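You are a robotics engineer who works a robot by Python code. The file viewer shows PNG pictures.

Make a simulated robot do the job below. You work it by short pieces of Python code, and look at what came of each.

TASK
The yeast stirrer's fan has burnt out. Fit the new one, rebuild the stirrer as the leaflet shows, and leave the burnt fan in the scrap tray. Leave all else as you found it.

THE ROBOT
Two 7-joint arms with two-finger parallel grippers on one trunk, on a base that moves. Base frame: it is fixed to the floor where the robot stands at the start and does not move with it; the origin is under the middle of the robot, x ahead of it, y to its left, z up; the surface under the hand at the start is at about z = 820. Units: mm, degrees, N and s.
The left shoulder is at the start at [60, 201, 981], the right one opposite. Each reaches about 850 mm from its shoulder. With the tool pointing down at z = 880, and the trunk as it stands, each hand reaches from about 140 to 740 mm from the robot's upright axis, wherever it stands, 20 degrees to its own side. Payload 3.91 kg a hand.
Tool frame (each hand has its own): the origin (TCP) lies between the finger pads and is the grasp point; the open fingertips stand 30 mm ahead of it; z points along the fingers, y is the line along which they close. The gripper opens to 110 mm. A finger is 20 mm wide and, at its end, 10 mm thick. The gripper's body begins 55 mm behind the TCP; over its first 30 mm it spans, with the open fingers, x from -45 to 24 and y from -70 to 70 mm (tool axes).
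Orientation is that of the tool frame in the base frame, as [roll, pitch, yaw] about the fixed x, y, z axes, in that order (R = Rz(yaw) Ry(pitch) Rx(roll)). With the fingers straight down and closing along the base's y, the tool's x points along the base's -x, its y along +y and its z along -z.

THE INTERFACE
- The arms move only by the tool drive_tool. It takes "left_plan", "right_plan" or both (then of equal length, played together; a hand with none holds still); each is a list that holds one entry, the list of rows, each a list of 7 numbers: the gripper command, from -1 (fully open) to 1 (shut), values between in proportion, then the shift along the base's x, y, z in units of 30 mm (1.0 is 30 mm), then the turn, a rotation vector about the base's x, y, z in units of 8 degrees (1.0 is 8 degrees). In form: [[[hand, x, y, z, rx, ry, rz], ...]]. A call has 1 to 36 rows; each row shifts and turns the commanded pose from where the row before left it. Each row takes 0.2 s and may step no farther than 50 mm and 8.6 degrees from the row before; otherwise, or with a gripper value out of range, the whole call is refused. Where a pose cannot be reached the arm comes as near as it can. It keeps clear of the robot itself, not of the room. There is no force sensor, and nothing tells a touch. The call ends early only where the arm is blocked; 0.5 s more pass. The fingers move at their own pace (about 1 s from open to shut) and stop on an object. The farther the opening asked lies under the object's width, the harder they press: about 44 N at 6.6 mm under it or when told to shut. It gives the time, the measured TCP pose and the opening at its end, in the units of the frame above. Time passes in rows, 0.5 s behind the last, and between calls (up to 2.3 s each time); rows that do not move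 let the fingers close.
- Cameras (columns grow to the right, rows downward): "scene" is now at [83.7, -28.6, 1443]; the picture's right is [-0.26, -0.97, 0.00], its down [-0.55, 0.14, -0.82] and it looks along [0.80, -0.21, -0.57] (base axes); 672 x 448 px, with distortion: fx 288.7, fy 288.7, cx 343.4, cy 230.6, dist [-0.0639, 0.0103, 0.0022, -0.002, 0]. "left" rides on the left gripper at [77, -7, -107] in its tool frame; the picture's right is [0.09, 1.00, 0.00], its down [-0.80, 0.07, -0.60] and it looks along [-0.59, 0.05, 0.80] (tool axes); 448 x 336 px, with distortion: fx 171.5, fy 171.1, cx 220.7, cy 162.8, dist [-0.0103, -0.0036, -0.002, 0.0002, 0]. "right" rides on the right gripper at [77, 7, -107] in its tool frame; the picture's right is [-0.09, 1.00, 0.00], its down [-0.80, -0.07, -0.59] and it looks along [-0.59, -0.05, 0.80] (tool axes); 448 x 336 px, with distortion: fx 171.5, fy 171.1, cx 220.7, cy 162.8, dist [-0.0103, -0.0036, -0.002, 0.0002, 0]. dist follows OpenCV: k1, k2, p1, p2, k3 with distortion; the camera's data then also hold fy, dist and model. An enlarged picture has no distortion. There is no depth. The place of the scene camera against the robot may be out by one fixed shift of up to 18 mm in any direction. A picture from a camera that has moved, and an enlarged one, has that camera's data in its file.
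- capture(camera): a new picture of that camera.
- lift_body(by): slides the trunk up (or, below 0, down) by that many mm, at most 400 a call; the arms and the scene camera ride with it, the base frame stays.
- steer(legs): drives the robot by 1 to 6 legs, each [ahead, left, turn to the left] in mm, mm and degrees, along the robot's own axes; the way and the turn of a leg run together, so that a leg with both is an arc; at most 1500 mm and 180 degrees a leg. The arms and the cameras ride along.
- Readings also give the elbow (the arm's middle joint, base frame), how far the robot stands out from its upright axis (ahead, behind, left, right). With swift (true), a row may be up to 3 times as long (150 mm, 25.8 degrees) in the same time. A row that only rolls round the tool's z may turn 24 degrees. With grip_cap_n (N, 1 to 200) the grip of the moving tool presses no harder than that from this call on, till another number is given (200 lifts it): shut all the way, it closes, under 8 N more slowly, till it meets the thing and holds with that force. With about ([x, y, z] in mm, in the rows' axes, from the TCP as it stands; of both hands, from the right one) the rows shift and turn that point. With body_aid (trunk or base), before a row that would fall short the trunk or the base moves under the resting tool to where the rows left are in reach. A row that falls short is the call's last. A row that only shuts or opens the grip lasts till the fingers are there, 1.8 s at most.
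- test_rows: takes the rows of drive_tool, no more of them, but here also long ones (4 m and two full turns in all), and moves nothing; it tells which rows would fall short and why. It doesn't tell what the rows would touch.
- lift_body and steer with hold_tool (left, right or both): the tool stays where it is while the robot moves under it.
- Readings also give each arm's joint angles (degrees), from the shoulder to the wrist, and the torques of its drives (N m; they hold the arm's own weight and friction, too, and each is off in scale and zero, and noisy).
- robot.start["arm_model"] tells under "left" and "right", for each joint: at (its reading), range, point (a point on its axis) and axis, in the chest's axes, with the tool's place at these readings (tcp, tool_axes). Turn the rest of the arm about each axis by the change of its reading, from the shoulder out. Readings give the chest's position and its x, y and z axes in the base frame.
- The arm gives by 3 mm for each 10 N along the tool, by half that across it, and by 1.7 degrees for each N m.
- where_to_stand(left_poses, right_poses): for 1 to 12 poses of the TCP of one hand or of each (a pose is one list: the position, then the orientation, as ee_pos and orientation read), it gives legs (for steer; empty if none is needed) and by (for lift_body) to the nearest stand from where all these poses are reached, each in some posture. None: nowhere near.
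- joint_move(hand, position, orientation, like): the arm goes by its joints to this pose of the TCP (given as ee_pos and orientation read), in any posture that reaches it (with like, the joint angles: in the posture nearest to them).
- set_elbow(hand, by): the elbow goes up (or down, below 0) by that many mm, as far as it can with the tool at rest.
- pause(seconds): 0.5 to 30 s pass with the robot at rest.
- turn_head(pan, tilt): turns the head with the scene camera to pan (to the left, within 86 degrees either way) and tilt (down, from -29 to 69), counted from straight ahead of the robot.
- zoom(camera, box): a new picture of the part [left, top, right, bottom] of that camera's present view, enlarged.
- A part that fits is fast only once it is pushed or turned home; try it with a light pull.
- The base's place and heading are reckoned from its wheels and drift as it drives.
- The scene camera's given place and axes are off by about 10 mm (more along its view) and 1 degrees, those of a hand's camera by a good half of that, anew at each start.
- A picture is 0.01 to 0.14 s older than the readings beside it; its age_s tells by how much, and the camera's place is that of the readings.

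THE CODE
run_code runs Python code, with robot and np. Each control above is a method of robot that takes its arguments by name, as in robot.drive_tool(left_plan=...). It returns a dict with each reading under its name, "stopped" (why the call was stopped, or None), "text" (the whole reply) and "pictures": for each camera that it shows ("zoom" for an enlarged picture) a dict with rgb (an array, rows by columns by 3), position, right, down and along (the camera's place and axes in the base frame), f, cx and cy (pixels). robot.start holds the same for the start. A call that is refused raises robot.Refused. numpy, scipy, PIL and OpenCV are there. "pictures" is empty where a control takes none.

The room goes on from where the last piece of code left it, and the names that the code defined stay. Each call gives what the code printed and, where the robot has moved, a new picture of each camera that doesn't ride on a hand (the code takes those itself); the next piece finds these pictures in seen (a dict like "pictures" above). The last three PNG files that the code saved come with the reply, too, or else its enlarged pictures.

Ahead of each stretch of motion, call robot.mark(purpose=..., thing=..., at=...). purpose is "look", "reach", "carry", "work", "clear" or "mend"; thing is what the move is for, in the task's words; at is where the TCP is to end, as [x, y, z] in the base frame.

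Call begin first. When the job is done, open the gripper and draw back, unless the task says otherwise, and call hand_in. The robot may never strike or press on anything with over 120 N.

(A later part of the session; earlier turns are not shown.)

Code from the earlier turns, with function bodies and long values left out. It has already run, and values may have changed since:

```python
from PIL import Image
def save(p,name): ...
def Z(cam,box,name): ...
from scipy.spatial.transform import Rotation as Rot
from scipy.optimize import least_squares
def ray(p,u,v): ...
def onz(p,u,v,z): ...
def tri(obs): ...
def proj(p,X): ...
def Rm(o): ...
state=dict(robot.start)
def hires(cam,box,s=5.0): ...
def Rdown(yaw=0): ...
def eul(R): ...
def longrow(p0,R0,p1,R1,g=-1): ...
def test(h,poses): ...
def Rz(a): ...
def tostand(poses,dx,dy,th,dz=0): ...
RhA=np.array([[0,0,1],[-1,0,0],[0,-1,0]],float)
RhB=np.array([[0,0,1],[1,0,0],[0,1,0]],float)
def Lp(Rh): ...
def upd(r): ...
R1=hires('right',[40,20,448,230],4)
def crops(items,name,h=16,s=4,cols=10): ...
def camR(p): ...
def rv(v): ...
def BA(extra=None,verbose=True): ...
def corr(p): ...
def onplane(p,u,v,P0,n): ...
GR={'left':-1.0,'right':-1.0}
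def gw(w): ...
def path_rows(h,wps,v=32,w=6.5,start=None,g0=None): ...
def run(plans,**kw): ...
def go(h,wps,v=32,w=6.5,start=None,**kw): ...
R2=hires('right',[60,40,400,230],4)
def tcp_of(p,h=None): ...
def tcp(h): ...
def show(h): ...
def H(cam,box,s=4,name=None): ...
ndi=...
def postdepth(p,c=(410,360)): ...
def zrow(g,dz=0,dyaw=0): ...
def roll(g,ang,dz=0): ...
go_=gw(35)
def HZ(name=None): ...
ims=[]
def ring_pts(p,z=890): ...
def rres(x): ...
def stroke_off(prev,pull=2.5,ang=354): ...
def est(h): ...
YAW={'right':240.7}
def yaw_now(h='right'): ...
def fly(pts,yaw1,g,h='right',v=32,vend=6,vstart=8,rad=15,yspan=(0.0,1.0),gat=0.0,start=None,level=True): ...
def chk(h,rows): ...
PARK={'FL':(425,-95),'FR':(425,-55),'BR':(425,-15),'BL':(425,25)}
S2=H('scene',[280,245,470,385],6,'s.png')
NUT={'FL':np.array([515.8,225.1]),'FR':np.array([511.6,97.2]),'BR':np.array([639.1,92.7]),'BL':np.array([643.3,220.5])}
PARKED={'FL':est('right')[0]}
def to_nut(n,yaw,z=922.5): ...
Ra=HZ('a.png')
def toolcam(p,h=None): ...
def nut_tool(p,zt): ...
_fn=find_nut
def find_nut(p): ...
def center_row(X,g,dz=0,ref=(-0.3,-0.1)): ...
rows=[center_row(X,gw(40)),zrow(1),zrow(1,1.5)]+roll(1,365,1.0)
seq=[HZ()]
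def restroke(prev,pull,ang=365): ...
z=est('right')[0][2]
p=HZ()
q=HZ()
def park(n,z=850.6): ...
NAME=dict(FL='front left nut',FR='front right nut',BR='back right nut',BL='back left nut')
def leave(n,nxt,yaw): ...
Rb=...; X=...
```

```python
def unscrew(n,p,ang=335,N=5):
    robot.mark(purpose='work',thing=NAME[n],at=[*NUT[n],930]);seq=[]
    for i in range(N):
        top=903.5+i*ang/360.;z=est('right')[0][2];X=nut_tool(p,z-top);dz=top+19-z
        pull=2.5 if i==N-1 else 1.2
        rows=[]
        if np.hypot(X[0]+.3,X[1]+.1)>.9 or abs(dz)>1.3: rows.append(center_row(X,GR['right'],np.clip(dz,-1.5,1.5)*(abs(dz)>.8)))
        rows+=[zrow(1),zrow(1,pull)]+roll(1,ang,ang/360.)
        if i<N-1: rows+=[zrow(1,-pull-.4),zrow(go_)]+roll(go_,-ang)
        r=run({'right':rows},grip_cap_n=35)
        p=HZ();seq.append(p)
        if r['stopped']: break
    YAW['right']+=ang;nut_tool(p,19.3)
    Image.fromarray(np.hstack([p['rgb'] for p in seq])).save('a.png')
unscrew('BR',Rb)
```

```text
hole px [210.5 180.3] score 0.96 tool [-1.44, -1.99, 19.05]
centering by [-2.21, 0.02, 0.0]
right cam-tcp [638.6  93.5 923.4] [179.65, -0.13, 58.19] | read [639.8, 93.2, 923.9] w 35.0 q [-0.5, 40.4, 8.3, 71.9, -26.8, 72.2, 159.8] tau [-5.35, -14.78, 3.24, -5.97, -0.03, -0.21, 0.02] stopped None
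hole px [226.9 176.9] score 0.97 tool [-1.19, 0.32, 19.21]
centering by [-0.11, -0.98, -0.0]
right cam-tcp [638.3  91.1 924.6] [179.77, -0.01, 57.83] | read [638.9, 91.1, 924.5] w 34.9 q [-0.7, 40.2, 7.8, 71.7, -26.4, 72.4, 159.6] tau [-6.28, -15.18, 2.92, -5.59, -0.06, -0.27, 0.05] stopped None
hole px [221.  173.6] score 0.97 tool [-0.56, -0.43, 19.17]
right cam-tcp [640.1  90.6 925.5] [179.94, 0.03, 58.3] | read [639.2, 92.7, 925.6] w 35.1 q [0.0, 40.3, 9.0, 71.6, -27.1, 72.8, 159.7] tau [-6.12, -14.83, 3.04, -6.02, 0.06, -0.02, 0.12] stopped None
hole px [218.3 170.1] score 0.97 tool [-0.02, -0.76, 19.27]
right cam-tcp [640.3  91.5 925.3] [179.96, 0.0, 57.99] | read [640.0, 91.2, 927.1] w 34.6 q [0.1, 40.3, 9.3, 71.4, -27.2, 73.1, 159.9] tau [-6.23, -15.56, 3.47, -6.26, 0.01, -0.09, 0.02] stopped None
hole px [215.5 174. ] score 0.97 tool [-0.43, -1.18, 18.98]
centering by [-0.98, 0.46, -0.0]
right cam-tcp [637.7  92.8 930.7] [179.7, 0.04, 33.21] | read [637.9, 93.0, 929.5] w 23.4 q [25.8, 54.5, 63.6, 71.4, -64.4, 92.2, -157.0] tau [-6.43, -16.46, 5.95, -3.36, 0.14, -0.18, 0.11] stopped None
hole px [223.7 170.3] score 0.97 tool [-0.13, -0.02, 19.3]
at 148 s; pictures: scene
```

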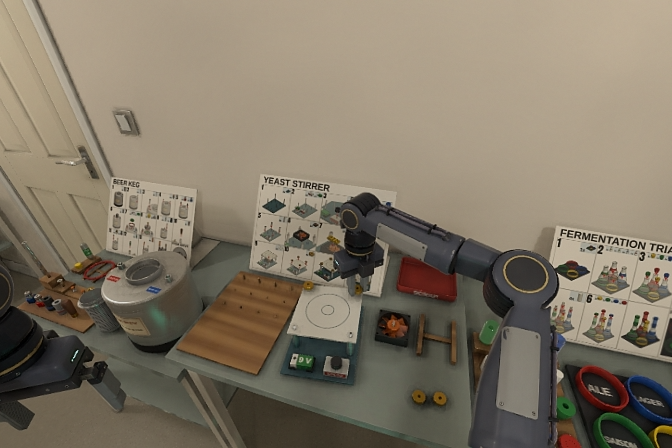

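```python
p=HZ();Image.fromarray(p['rgb']).resize((896,672)).save('b.png');print(YAW,state['right_elbow'])
```

```text
{'right': 213} [463.3, -164.5, 1124.4]
at 148 s; pictures: b.png
```

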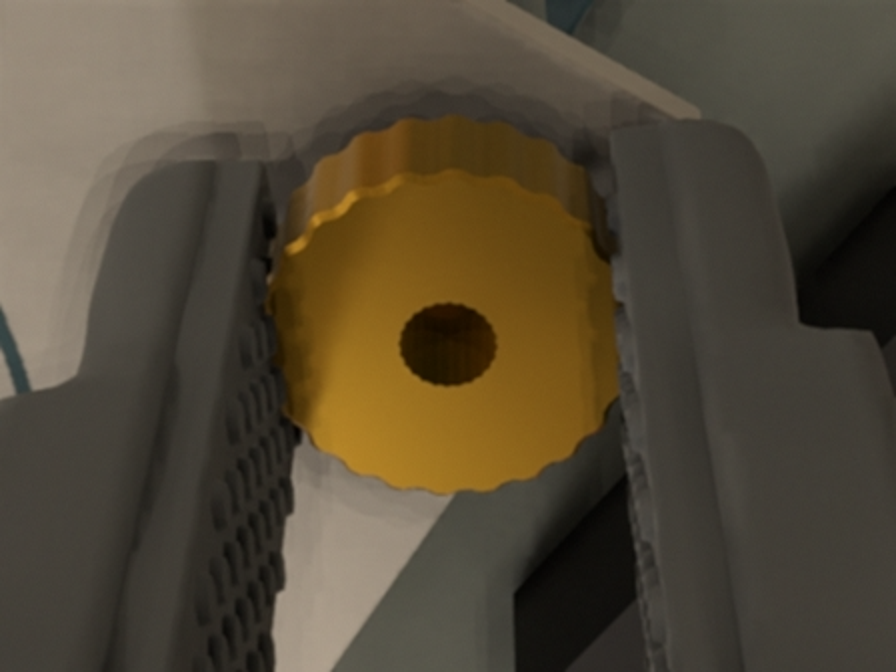

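```python
if park('BR'):
    Rb=leave('BR','BL',-110)
    X=nut_tool(Rb,est('right')[0][2]-903.5);chk('right',roll(1,335,1))
```

```text
19 rows: every row is in reach
right cam-tcp [426.2 -16.3 851.3] [179.68, -0.34, -89.97] | read [424.0, -15.5, 850.0] w 23.4 q [44.2, 20.5, 51.5, 128.9, -48.1, 52.2, -27.2] tau [-3.05, -9.53, 3.39, -3.43, 0.0, -0.18, 0.11] stopped None
right cam-tcp [425.7 -14.6 851.3] [179.73, -0.36, -89.91] | read [425.6, -14.9, 850.9] w 40.3 q [44.1, 20.6, 51.4, 129.0, -48.3, 52.2, -26.9] tau [-2.82, -9.08, 3.42, -3.77, 0.06, -0.07, 0.03] stopped None
hole px [222.2 171. ] score 0.98 tool [-0.22, -0.24, 19.3]
28 rows: every row is in reach
right cam-tcp [642.2 220.2 922.7] [179.82, 0.09, 69.71] | read [642.0, 220.1, 921.4] w 40.3 q [-9.2, 56.3, 15.6, 51.3, -32.4, 82.0, 157.9] tau [-6.83, -17.4, 3.02, -5.81, 0.02, -0.2, 0.05] stopped None
["right joints allow a turn about the tool's z of: [20.0, -340.0]"]
hole px [229.  166.2] score 0.96 tool [0.92, 0.82, 18.55]
15 rows: every row is in reach
at 159 s; pictures: scene, a.png
```

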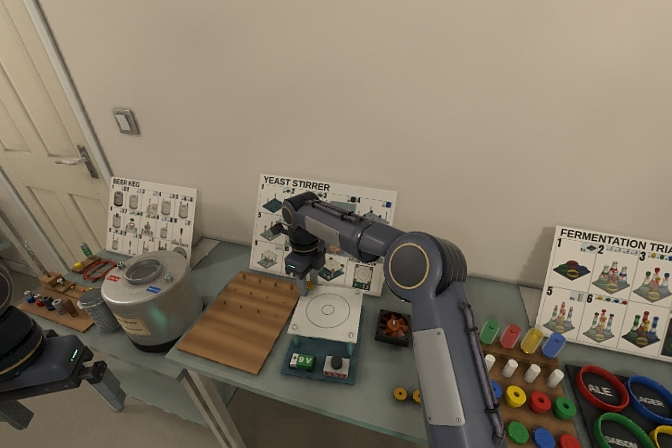

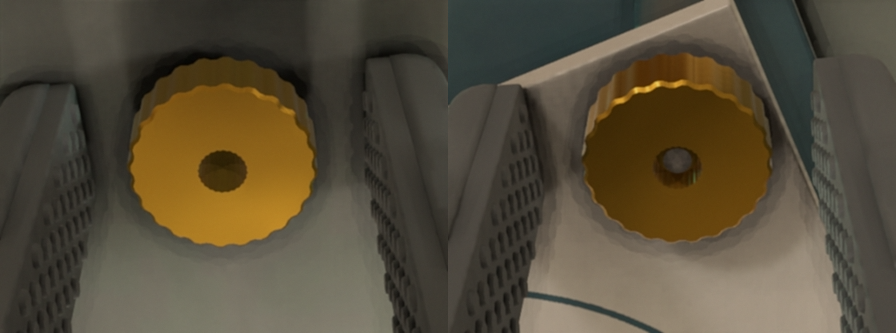

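```python
unscrew('BL',Rb)
p=HZ();Image.fromarray(p['rgb']).resize((896,672)).save('b.png');print(YAW,state['right_elbow'])
```

```text
hole px [229.  166.2] score 0.96 tool [0.92, 0.82, 18.55]
centering by [1.28, 0.82, -0.0]
right cam-tcp [645.4 221.8 923.5] [179.93, 0.12, 69.64] | read [644.2, 221.8, 924.7] w 34.9 q [-9.7, 56.7, 14.8, 50.1, -31.7, 82.5, 157.3] tau [-6.44, -18.25, 3.29, -5.56, -0.05, -0.22, -0.01] stopped None
hole px [228.5 181.6] score 0.95 tool [-2.26, 0.44, 19.65]
centering by [-0.17, -2.02, 0.0]
right cam-tcp [643.4 220.1 924.9] [-179.95, 0.17, 69.41] | read [643.3, 220.2, 925.6] w 34.7 q [-8.7, 56.7, 16.9, 50.3, -33.2, 82.8, 158.1] tau [-6.85, -17.59, 2.91, -6.06, 0.05, -0.09, 0.09] stopped None
hole px [223.7 168.8] score 0.88 tool [-0.27, -0.05, 19.91]
right cam-tcp [643.9 219.5 925.8] [-179.88, 0.01, 69.74] | read [643.8, 219.6, 926.3] w 35.5 q [-8.7, 56.4, 16.6, 50.5, -33.0, 82.7, 157.7] tau [-6.71, -17.93, 3.3, -5.65, -0.01, -0.25, 0.05] stopped None
hole px [219.5 167.6] score 0.94 tool [0.06, -0.6, 19.78]
right cam-tcp [644.2 218.7 926.8] [-179.86, -0.05, 69.65] | read [643.8, 218.4, 926.7] w 34.5 q [-8.7, 56.4, 16.7, 50.5, -33.0, 82.8, 157.9] tau [-6.91, -17.28, 2.89, -5.95, 0.07, -0.08, 0.04] stopped None
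hole px [221.9 168.1] score 0.96 tool [0.11, -0.25, 19.51]
right cam-tcp [643.6 219.6 930.5] [179.69, -0.03, 45.02] | read [644.5, 218.6, 930.9] w 23.3 q [4.7, 65.3, 57.9, 50.2, -67.1, 95.9, -167.1] tau [-7.04, -18.78, 4.81, -3.2, -0.05, -0.09, 0.03] stopped None
hole px [223.2 166.6] score 0.99 tool [0.46, -0.04, 19.3]
{'right': 225} [475.3, -43.6, 1105.9]
at 197 s; pictures: scene, b.png
```

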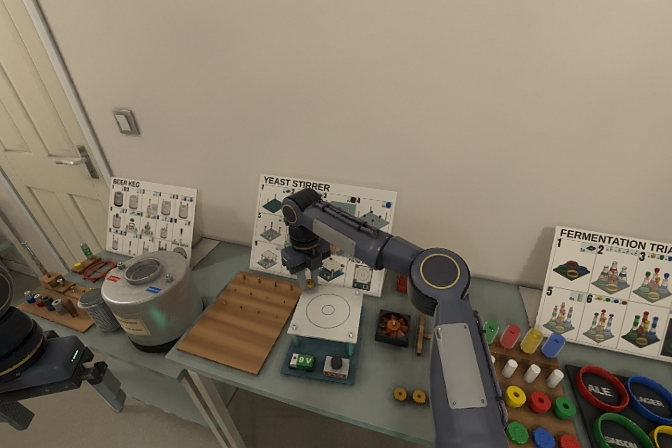

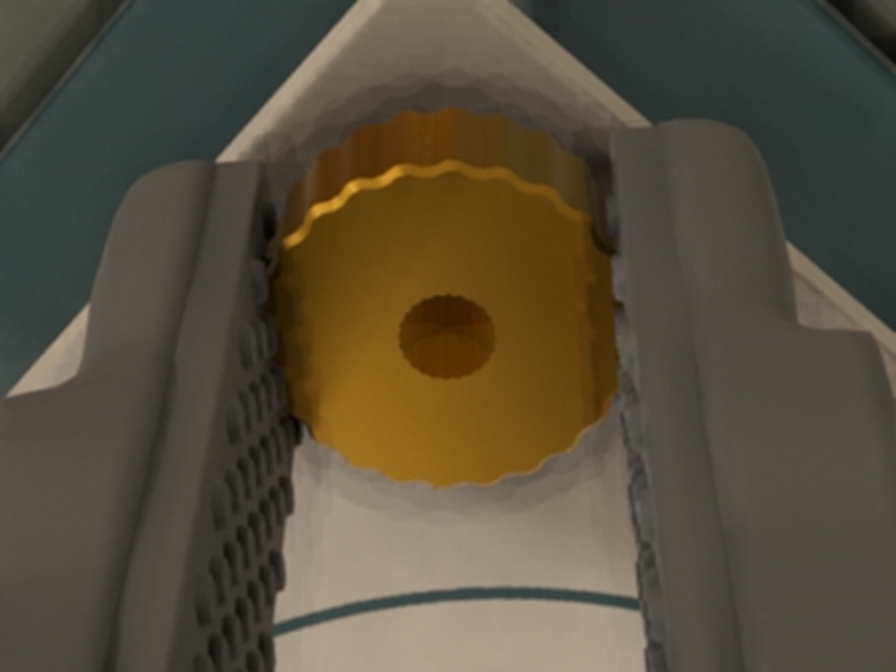

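```python
ok=park('BL')
def fly6(h,pts,R1,g,v=32,vend=6,vstart=8,rad=25,rspan=(0.0,1.0),start=None,gat=0.0,wmax=8.0):
    p0,R0_=est(h) if start is None else start
    P=[p0]+[np.array(q,float) for q in pts];C=[P[0]]
    for i in range(1,len(P)-1):
        a,b=P[i-1]-P[i],P[i+1]-P[i];ra=min(rad,np.linalg.norm(a)*.45);rb=min(rad,np.linalg.norm(b)*.45)
        A,B=P[i]+a/np.linalg.norm(a)*ra,P[i]+b/np.linalg.norm(b)*rb
        C+=[(1-t)**2*A+2*t*(1-t)*P[i]+t*t*B for t in np.linspace(0,1,8)]
    C.append(P[-1]);C=np.array(C);s=np.r_[0,np.cumsum(np.linalg.norm(np.diff(C,axis=0),axis=1))];L=s[-1]
    ss=np.linspace(0,L,600);w=Rot.from_matrix(R1@R0_.T).as_rotvec(degrees=True);s0,s1=rspan
    s0=s0*L if s0<=1 else s0;s1=s1*L if 0<s1<=1 else L+s1
    yy=np.clip((ss-s0)/max(s1-s0,1e-6),0,1)
    vv=np.minimum(v,np.minimum(np.sqrt(vstart**2+2*7*ss),np.sqrt(vend**2+2*5*(L-ss))))
    dt=np.maximum(np.diff(ss)/vv[1:],np.abs(np.diff(yy))*np.linalg.norm(w)/wmax);T=np.r_[0,np.cumsum(dt)];n=int(np.ceil(T[-1]))
    tt=np.linspace(0,T[-1],n+1);sn=np.interp(tt,T,ss);yn=np.interp(tt,T,yy)
    X=np.stack([np.interp(sn,s,C[:,k]) for k in range(3)],1)
    return [[float(g if sn[i]>=gat else GR[h])]+[float(x) for x in (X[i+1]-X[i])/30]+[float(x) for x in w*(yn[i+1]-yn[i])/8] for i in range(n)]
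RA=Rz(-1.85)@RhA;RB=Rz(-1.85)@RhB
c1=corr(S2)
print('speed box front top',onz(c1,258,769,845),onz(c1,404,786,845),'battery holder',onz(c1,47,738,833),onz(c1,190,762,833))
print('knob',tri([(corr(R2),222,160),(corr(R1),449,258),(c1,337,697)]))
print('box corner',tri([(corr(R2),131,88),(corr(R1),392,177),(c1,404,786)]))
for Rh in (RA,RB):
    print(test('left',[([400,300,1000],Rh),([440,200,960],Rh),([450,200,900],Rh)])['text'])
```

```text
21 rows: every row is in reach
right cam-tcp [424.6  24.1 854.4] [179.82, -0.11, -90.27] | read [425.0, 24.7, 854.3] w 23.3 q [32.0, 24.0, 46.3, 126.3, -48.1, 53.3, -20.2] tau [-2.94, -6.62, 2.14, -2.68, 0.14, -0.72, 0.08] stopped None
speed box front top [447.4 149.  845. ] [447.5  96.9 845. ] battery holder [456.2 229.4 833. ] [453.6 175.5 833. ]
knob (array([465. , 123.7, 864.5]), [0.3, 0.8, 1.1])
box corner (array([447.7,  97. , 845. ]), [0.4, 0.6, 0.2])
every row is in reach
every row is in reach
at 201 s; pictures: scene
```

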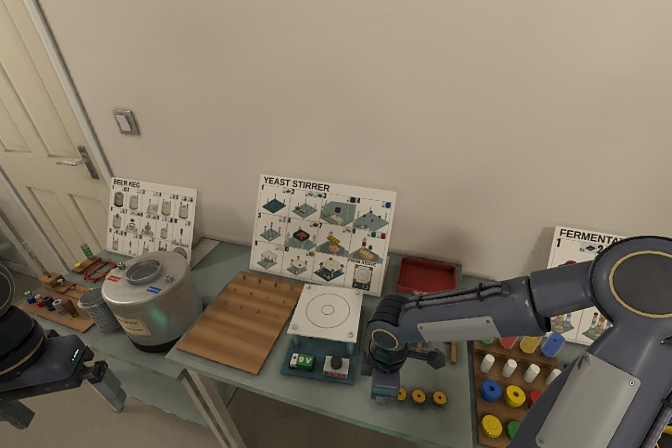

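```python
p=H('right',[100,40,340,200],5,'a.png');q=HZ();nut_tool(q,19.3)
s=H('scene',[330,320,470,425],8,'s.png')
```

```text
hole px [223.5 156.7] score 0.97 tool [2.04, 0.17, 19.3]
at 201 s; pictures: a.png, s.png
```

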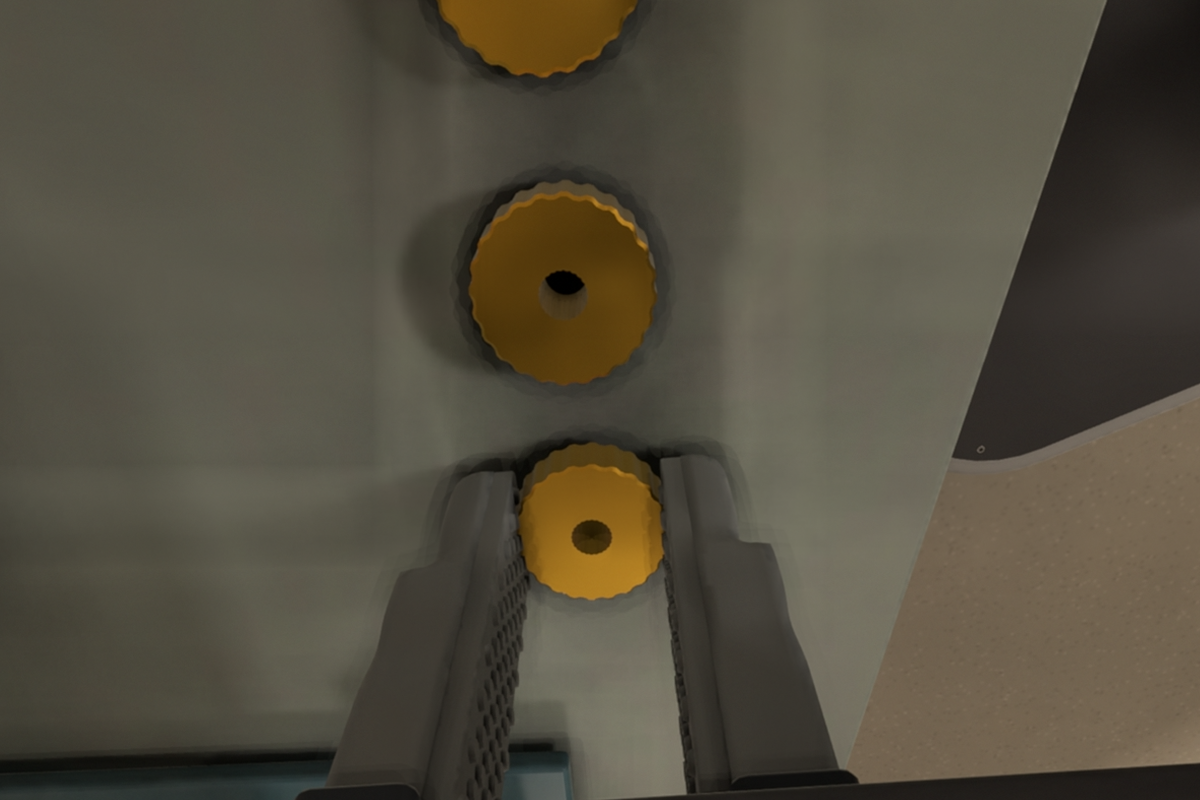

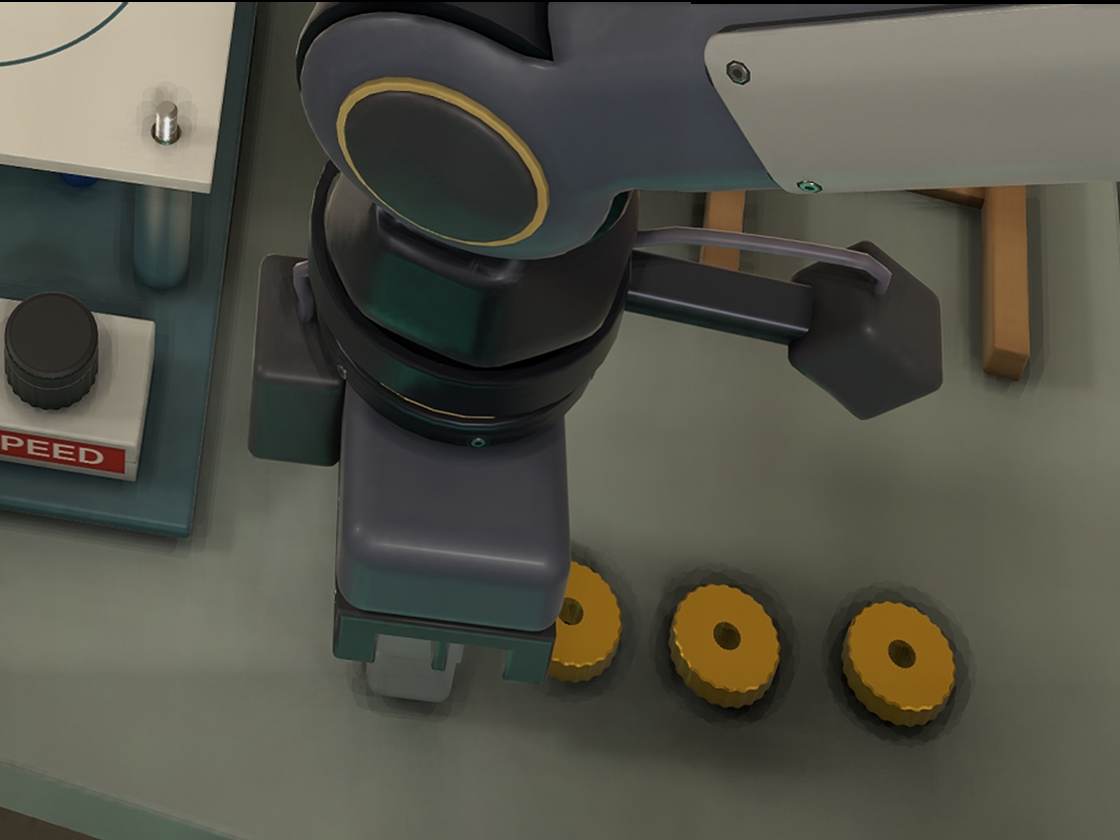

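```python
for nm,Rh in (('A',RA),('B',RB)):
    for hold in ([440,380,960],[420,340,970],[470,360,980]):
        print(nm,hold,test('left',[([400,300,1000],Rh),([440,200,960],Rh),([450,162,890],Rh),([494,161,889],Rh),([494,161,935],Rh),(hold,Rh)])['text'])
```

```text
A [440, 380, 960] every row is in reach
A [420, 340, 970] every row is in reach
A [470, 360, 980] every row is in reach
B [440, 380, 960] every row is in reach
B [420, 340, 970] every row is in reach
B [470, 360, 980] every row is in reach
at 201 s; pictures: scene
```

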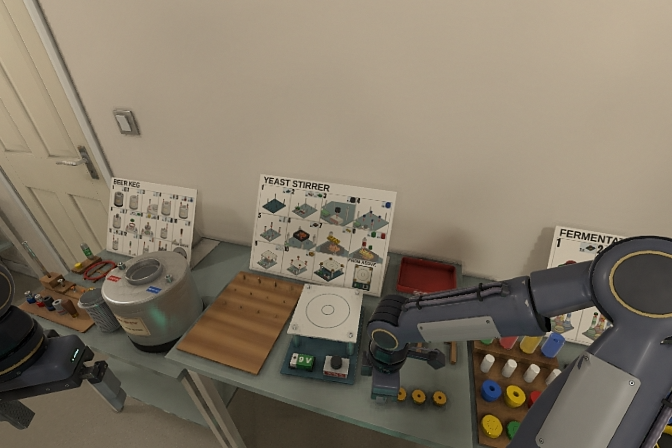

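```python
robot.mark(purpose='clear',thing='back left nut',at=[490,-40,1000])
r=run({'right':[zrow(1,2.5),zrow(gw(40))]});a=HZ();nut_tool(a,22.5);PARKED['BL']=est('right')[0]
p0=est('right')[0]
rr=fly([[p0[0],p0[1],915],[490,-40,1000]],-1.85,gw(72),yspan=(40,1.0),gat=45)
rl=fly6('left',[[400,300,1000],[438,185,955],[445,163,895]],RB,gw(30),rspan=(0,-70))
print(len(rr),len(rl))
n=max(len(rr),len(rl))
pad=lambda r_:r_+[[r_[-1][0],0,0,0,0,0,0]]*(n-len(r_))
t=robot.test_rows(left_plan=[pad(rl)],right_plan=[pad(rr)])['text'];print(t)
if 'every row' in t:
    robot.mark(purpose='reach',thing='top plate',at=[445,163,895])
    r=run({'left':rl,'right':rr});print(state['left_elbow'])
    L2=H('left',[60,20,400,230],4,'a.png')
    R10=H('right',[100,20,448,230],4,'b.png')
```

```text
right cam-tcp [425.2  23.1 852.4] [179.78, -0.22, -90.17] | read [424.6, 25.4, 851.9] w 40.0 q [31.7, 24.2, 46.1, 126.3, -48.3, 53.2, -19.9] tau [-2.89, -9.56, 3.48, -3.5, 0.11, -0.17, -0.01] stopped None
hole px [223.8 161.1] score 0.98 tool [-0.6, -0.1, 22.5]
14 22
every row is in reach
left cam-tcp [442.3 163.  895.6] [89.92, 0.04, 88.14] | read [442.0, 162.2, 896.3] w 29.9 q [-36.1, 62.3, 5.6, 132.7, -163.1, 97.8, 71.1] tau [-3.83, -12.36, 1.67, -0.65, -0.24, 0.98, -0.07] stopped None
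right cam-tcp [ 491.1  -40.1 1000.7] [179.63, -0.22, 178.44] | read [491.0, -38.0, 1001.7] w 72.3 q [33.2, 5.2, 37.4, 104.5, -23.8, 74.2, 34.6] tau [-2.9, -8.31, 2.89, -6.27, -0.01, -0.1, 0.07] stopped None
[279.2, 269.3, 1189.8]
at 207 s; pictures: scene, a.png, b.png
```

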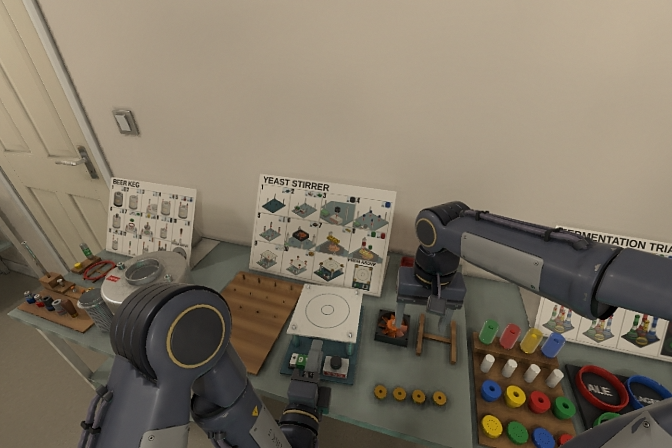

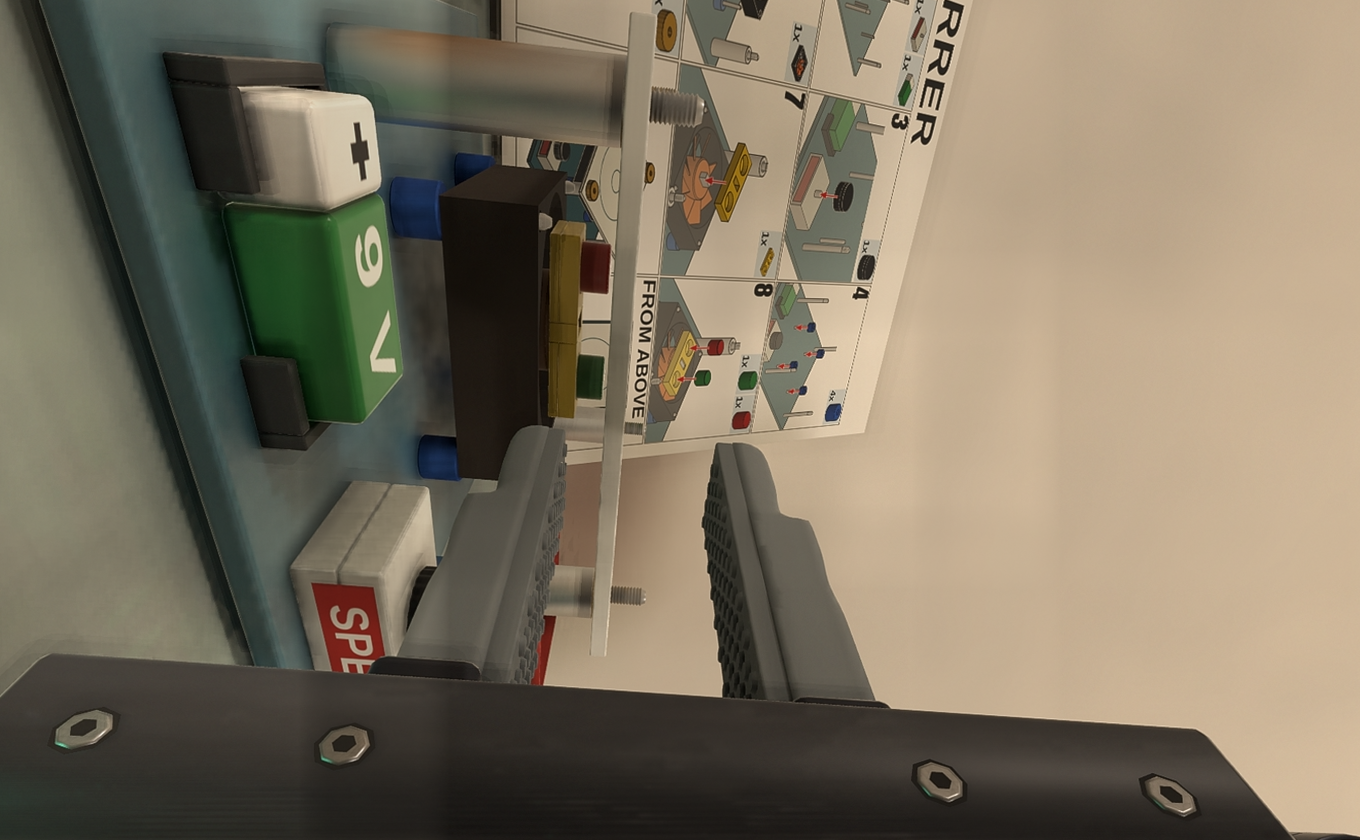

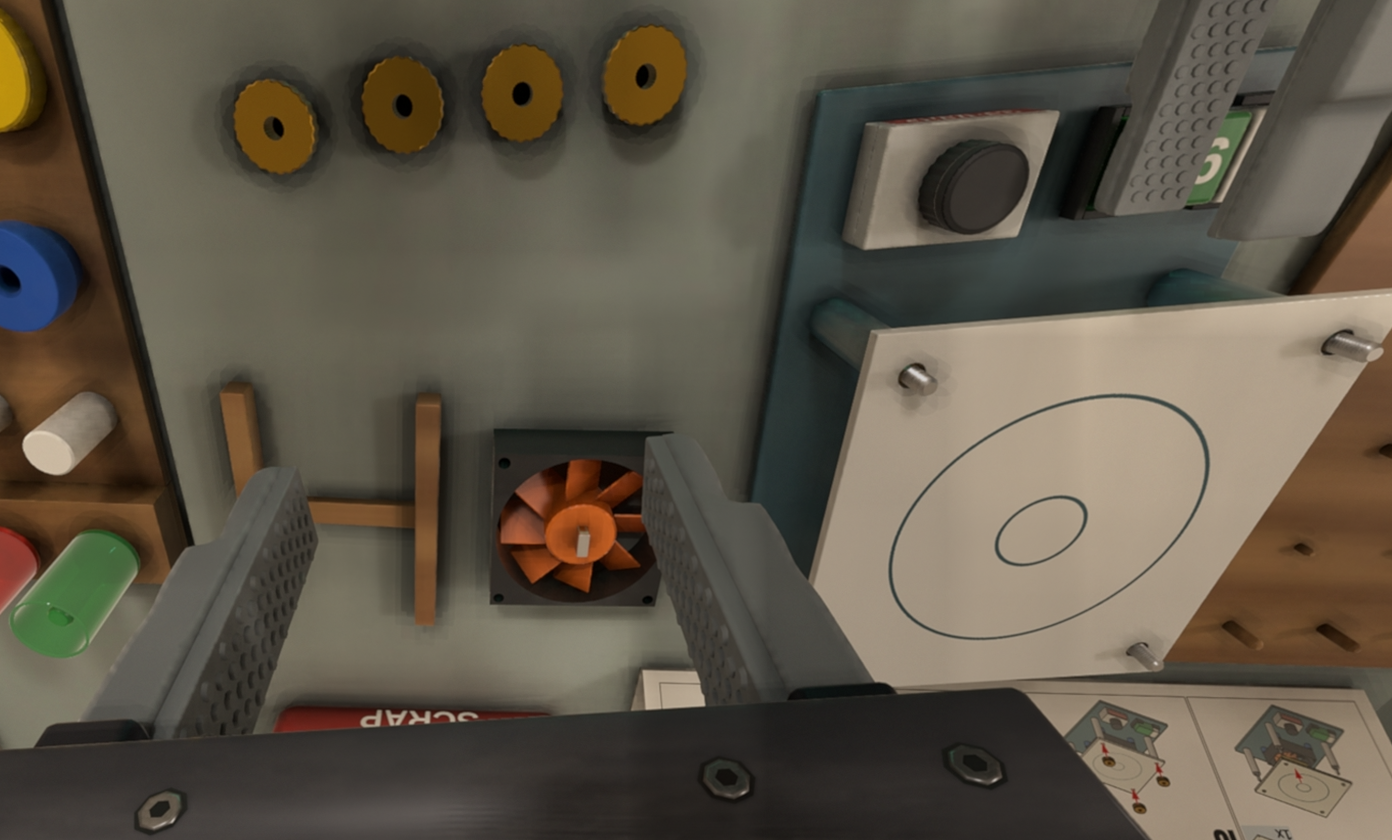

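```python
cL=corr(L2);tL=toolcam(L2);t,Rt=est('left');print(t,eul(Rt))
print(proj(cL,[[502.4,239.2,891.1],[502.4,239.2,888],[497.4,83,891.1],[497.4,83,888],[515.8,225.1,901.5],[511.6,97.2,901.5]]))
xt=lambda X:Rt.T@(np.array(X)-t)
for nm,uv,X in (('FL top',(655,16),[502.4,239.2,891]),('FL bot',(630,14),[502.4,239.2,888]),('FR top',(607,655),[497.4,83,891]),('FR bot',(590,654),[497.4,83,888])):
    T=xt(X);print(nm,T,onplane(tL,*uv,[0,0,T[2]],np.array([0,0,1.])))
print('finger tips',[onplane(tL,*uv,[0,0,30],np.array([0,0,1.])) for uv in ((565,430),(717,443))])
cR=corr(R10)
for n,uv in dict(FL=(275,127),FR=(403,104),BR=(523,93),BL=(645,75)).items(): print(n,onz(cR,*uv,830.8),PARKED[n])
print('posts',tri([(cL,705,108),(cR,1375,352)]),tri([(cL,646,597),(cR,929,384)]))
```

```text
[442.2 162.6 896. ] [90.   0.1 88.1]
[[650.9  12.3]
 [633.6  10.2]
 [601.9 654.5]
 [592.  653.8]
 [694.  107.4]
 [639.6 593. ]]
FL top [78.6 -4.9 57.7] [77.7 -3.8 57.7]
FL bot [78.6 -7.9 57.7] [77.6 -8.2 57.7]
FR top [-77.7  -5.1  57.8] [-78.4  -3.1  57.8]
FR bot [-77.7  -8.1  57.8] [-78.4  -8.4  57.8]
finger tips [array([  9.1, -15.6,  30. ]), array([ 9.1, 15.8, 30. ])]
FL [424.6 -98.6 830.8] [424.7 -98.  850.4]
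FR [423.4 -55.4 830.8] [422.9 -54.8 850.6]
BR [425.1 -16.3 830.8] [425.4 -15.3 850.9]
BL [425.   22.8 830.8] [424.9  24.2 852.1]
posts (array([515. , 224.4, 902.6]), [1.4, 1.4]) (array([509.8,  96. , 902.8]), [1.2, 1.2])
at 207 s; pictures: none, as the robot has not moved
```

```python
t,Rt=est('left');tgt=t+Rt@np.array([0,-5.9,51.5]);print(tgt)
rl=fly6('left',[t+Rt@np.array([0,-5.9,22]),tgt],Rt,gw(24),v=14,vend=5,vstart=6,rad=8)
if chk('left',rl):
    robot.mark(purpose='reach',thing='top plate',at=[float(x) for x in tgt])
    r=run({'left':rl})
    L3=H('left',[100,20,340,230],5,'a.png')
```

```text
[493.6 160.9 890.1]
5 rows: every row is in reach
left cam-tcp [492.3 162.1 890.4] [90.01, 0.04, 87.96] | read [494.7, 160.6, 891.0] w 23.8 q [-40.1, 62.9, -2.2, 123.4, -163.8, 87.6, 75.2] tau [-3.76, -12.66, 0.78, -1.54, -0.16, 1.16, 0.02] stopped None
at 209 s; pictures: scene, a.png
```

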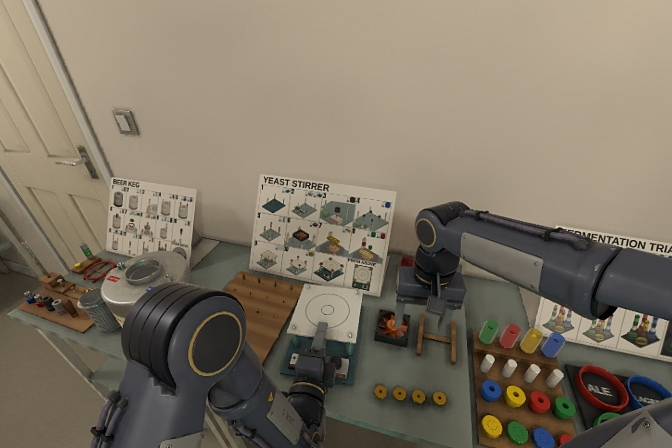

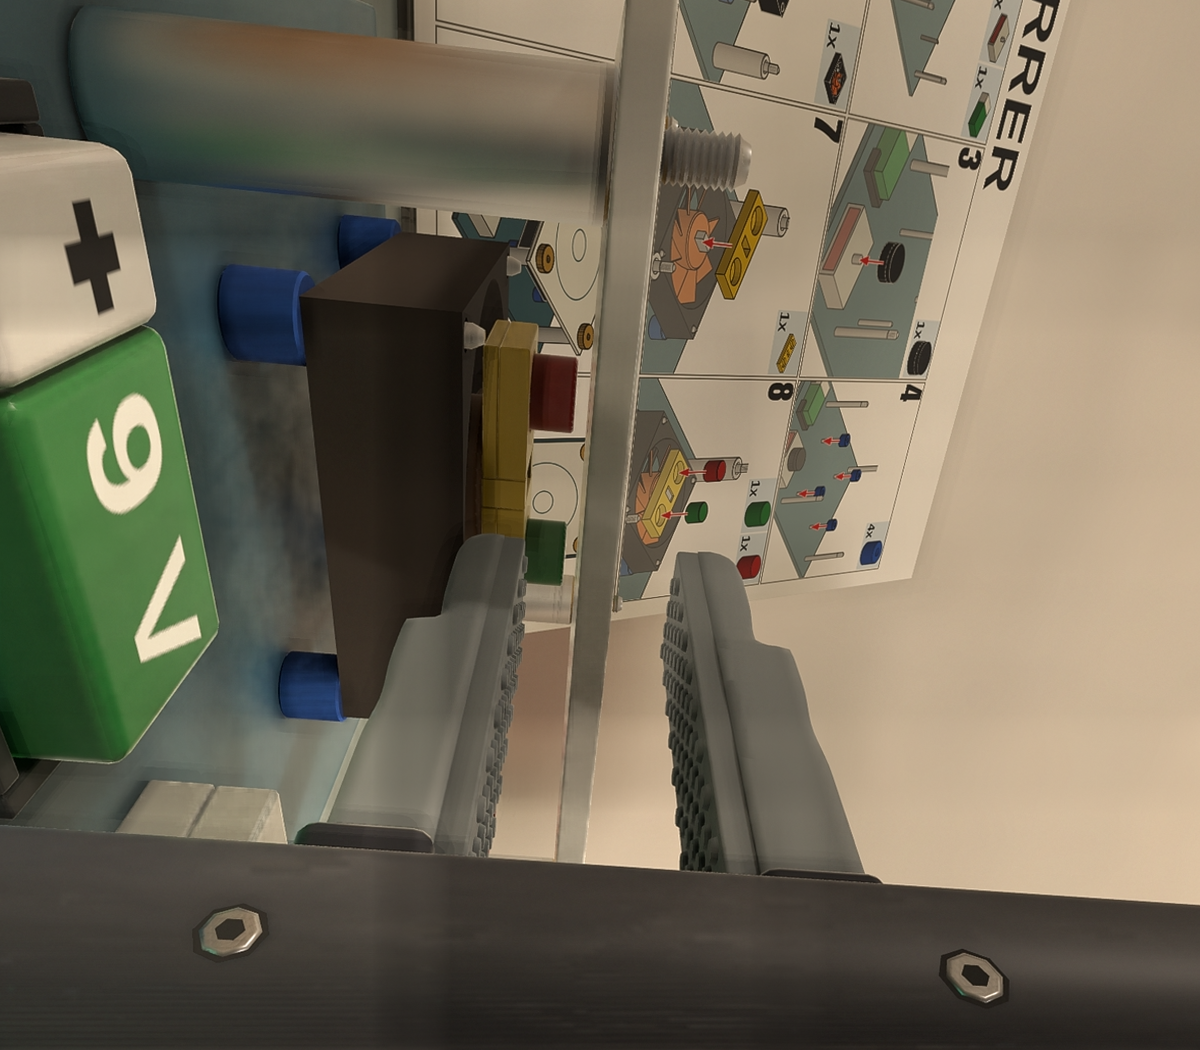

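```python
robot.mark(purpose='carry',thing='top plate',at=[494,161,915])
r=run({'left':[zrow(1)]},grip_cap_n=45)
PL0=est('left');PLq=state['left_joint angles']
L4=H('left',[100,0,340,230],5,'L4.png')
S4=H('scene',[275,275,375,360],10,'S4.png')
R11=H('right',[280,60,448,200],6,'R11.png')
r=run({'left':[zrow(1,2),zrow(1,4),zrow(1,6),zrow(1,7),zrow(1,6)]})
L5=H('left',[100,0,340,230],5,'L5.png')
S5=H('scene',[275,275,375,360],10,'S5.png')
Image.fromarray(np.hstack([L4['rgb'][:,300:1000],L5['rgb'][:,300:1000]])).save('a.png')
Image.fromarray(np.hstack([S4['rgb'],S5['rgb']])).save('b.png')
```

```text
left cam-tcp [494.  162.2 890.6] [90.14, -0.1, 88.06] | read [494.7, 161.1, 890.7] w 4.8 q [-40.0, 62.7, -2.2, 123.5, -163.8, 87.4, 75.2] tau [-3.85, -13.8, 1.02, -2.05, -0.23, 1.23, -0.04] stopped None
left cam-tcp [493.2 161.3 913.9] [90.32, -0.09, 88.09] | read [496.2, 160.6, 914.2] w 4.8 q [-40.8, 57.9, -1.5, 124.7, -162.6, 84.0, 73.5] tau [-4.09, -12.91, 1.22, -2.5, -0.34, 1.42, -0.04] stopped None
at 211 s; pictures: scene, S5.png, a.png, b.png
```

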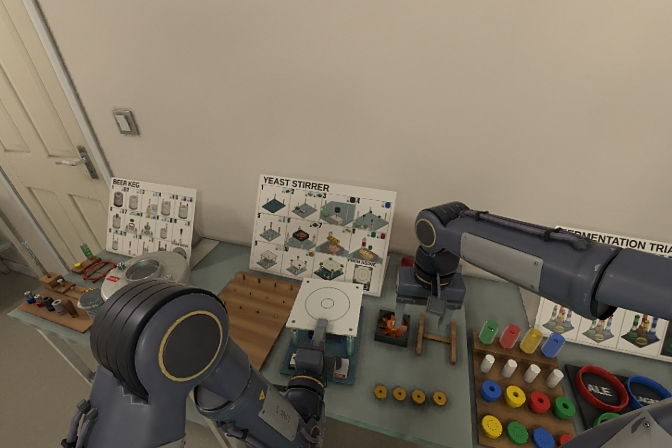

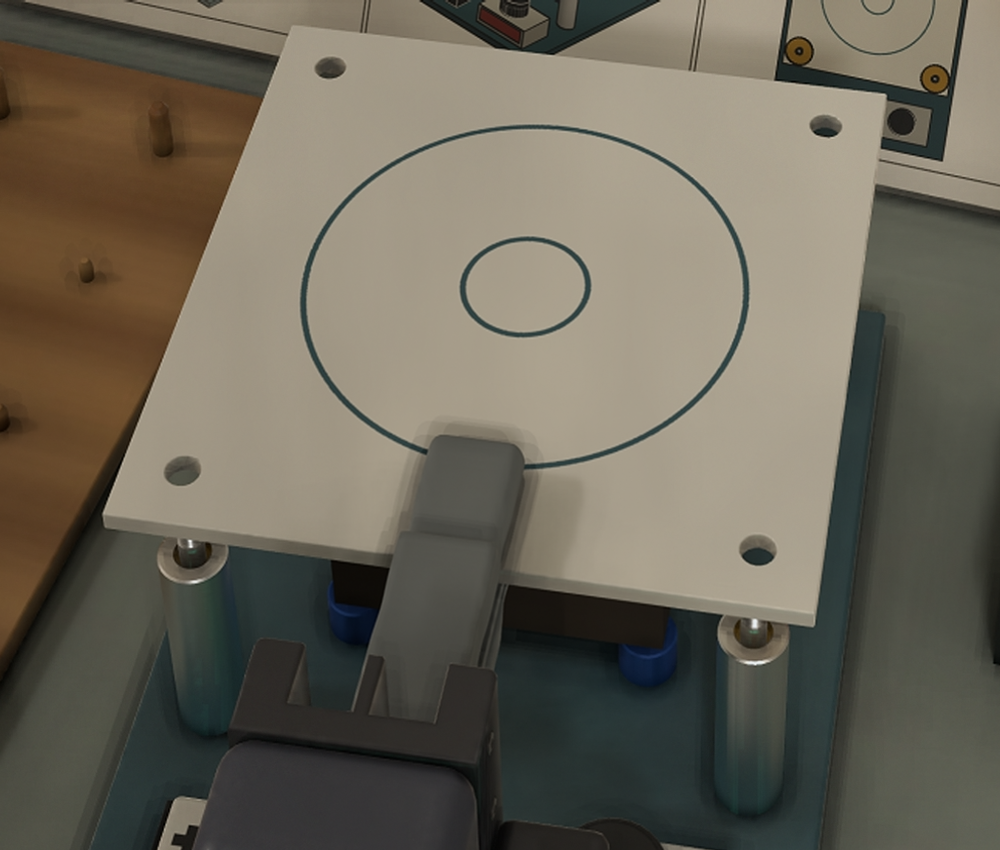

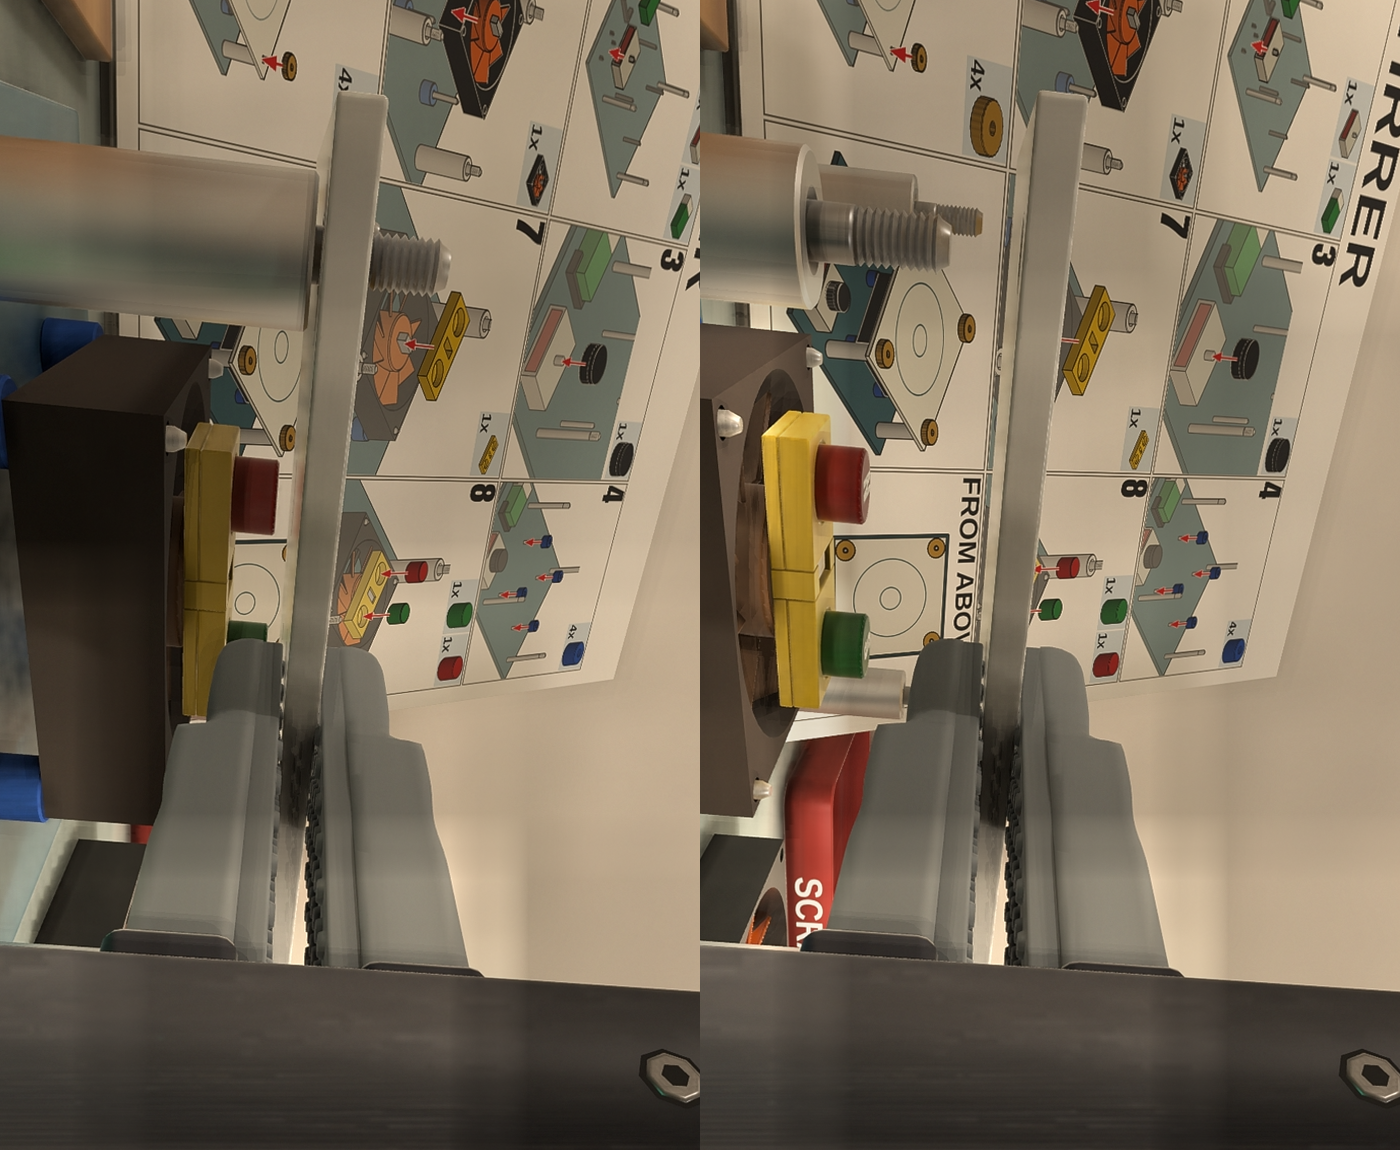

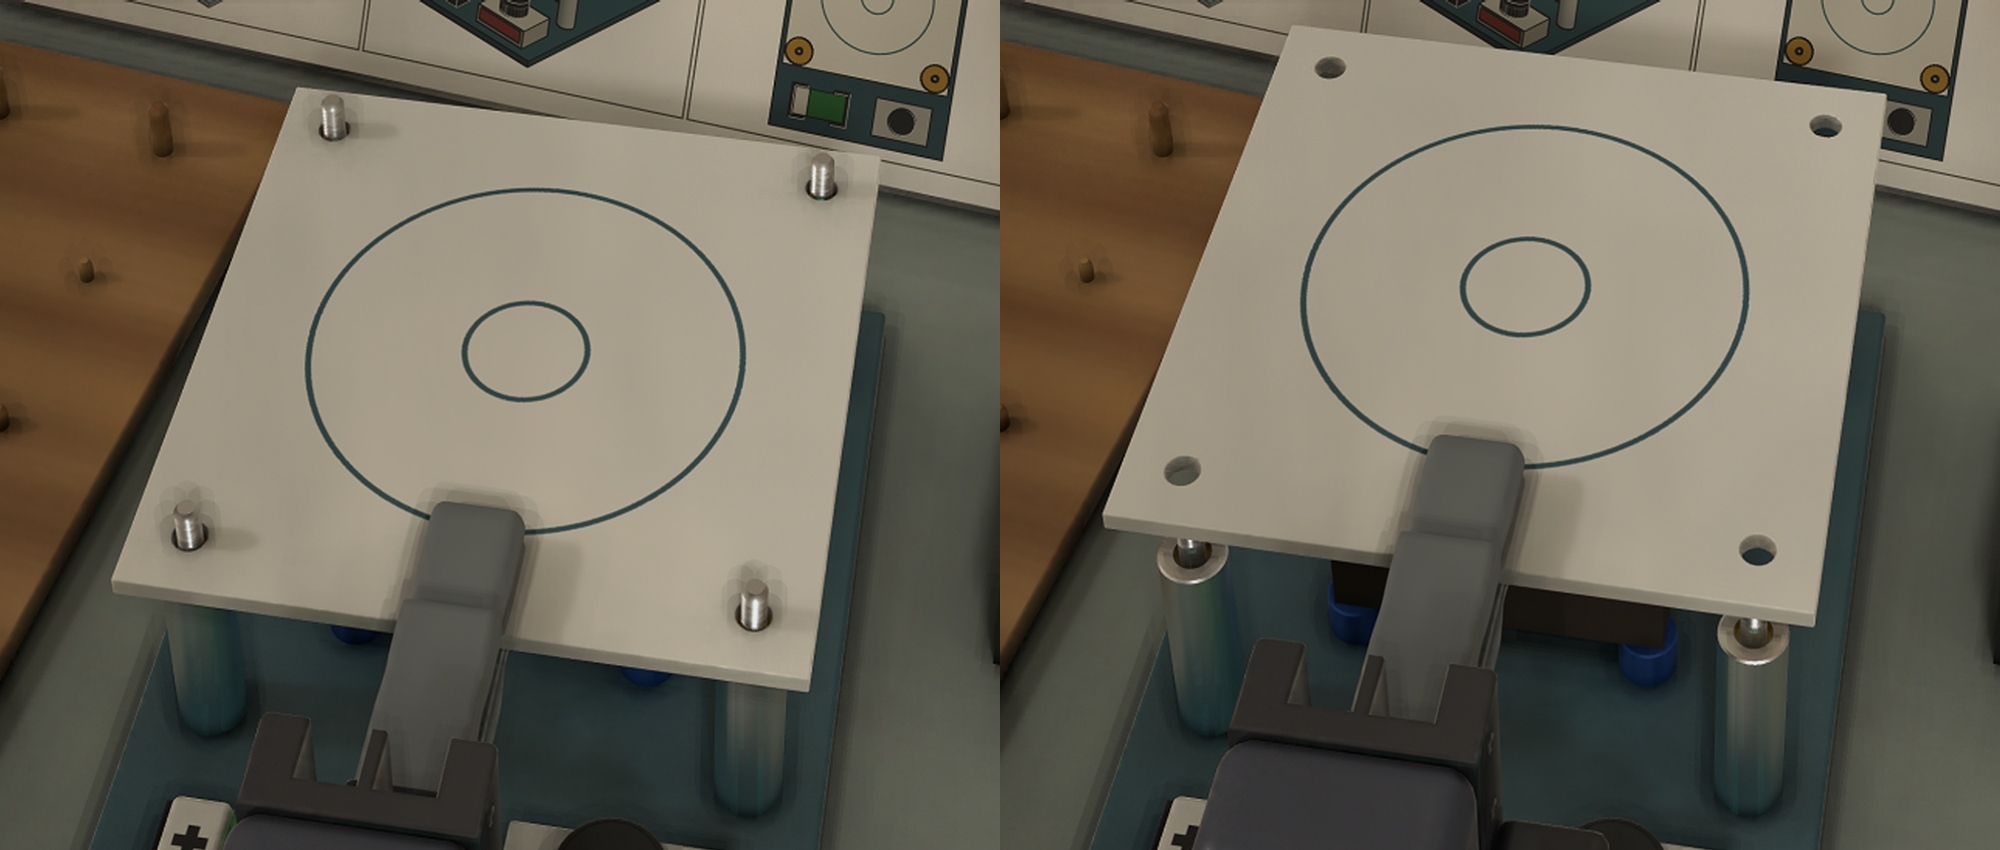

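```python
PL1=est('left');t,Rt=PL1
rl=fly6('left',[[t[0],t[1],962],[455,365,965]],Rt,1,v=28,rad=20)
if chk('left',rl):
    robot.mark(purpose='carry',thing='top plate',at=[455,365,965])
    r=run({'left':rl});print(state['left_elbow'])
    S6=H('scene',[280,290,420,385],10,'a.png')
    R12=H('right',[280,60,448,200],6,'b.png')
```

```text
12 rows: left hand would fall short: row 4, 5, 6, 7, 8, 9, 10, 11, 12 (row 4: joint 5 at its end (1 is at the shoulder); short by 4.0 mm and 0.0 degrees; another posture of the arm reaches the last pose; with body_aid the robot looks for a place from which the rows are in reach)
at 211 s; pictures: scene
```

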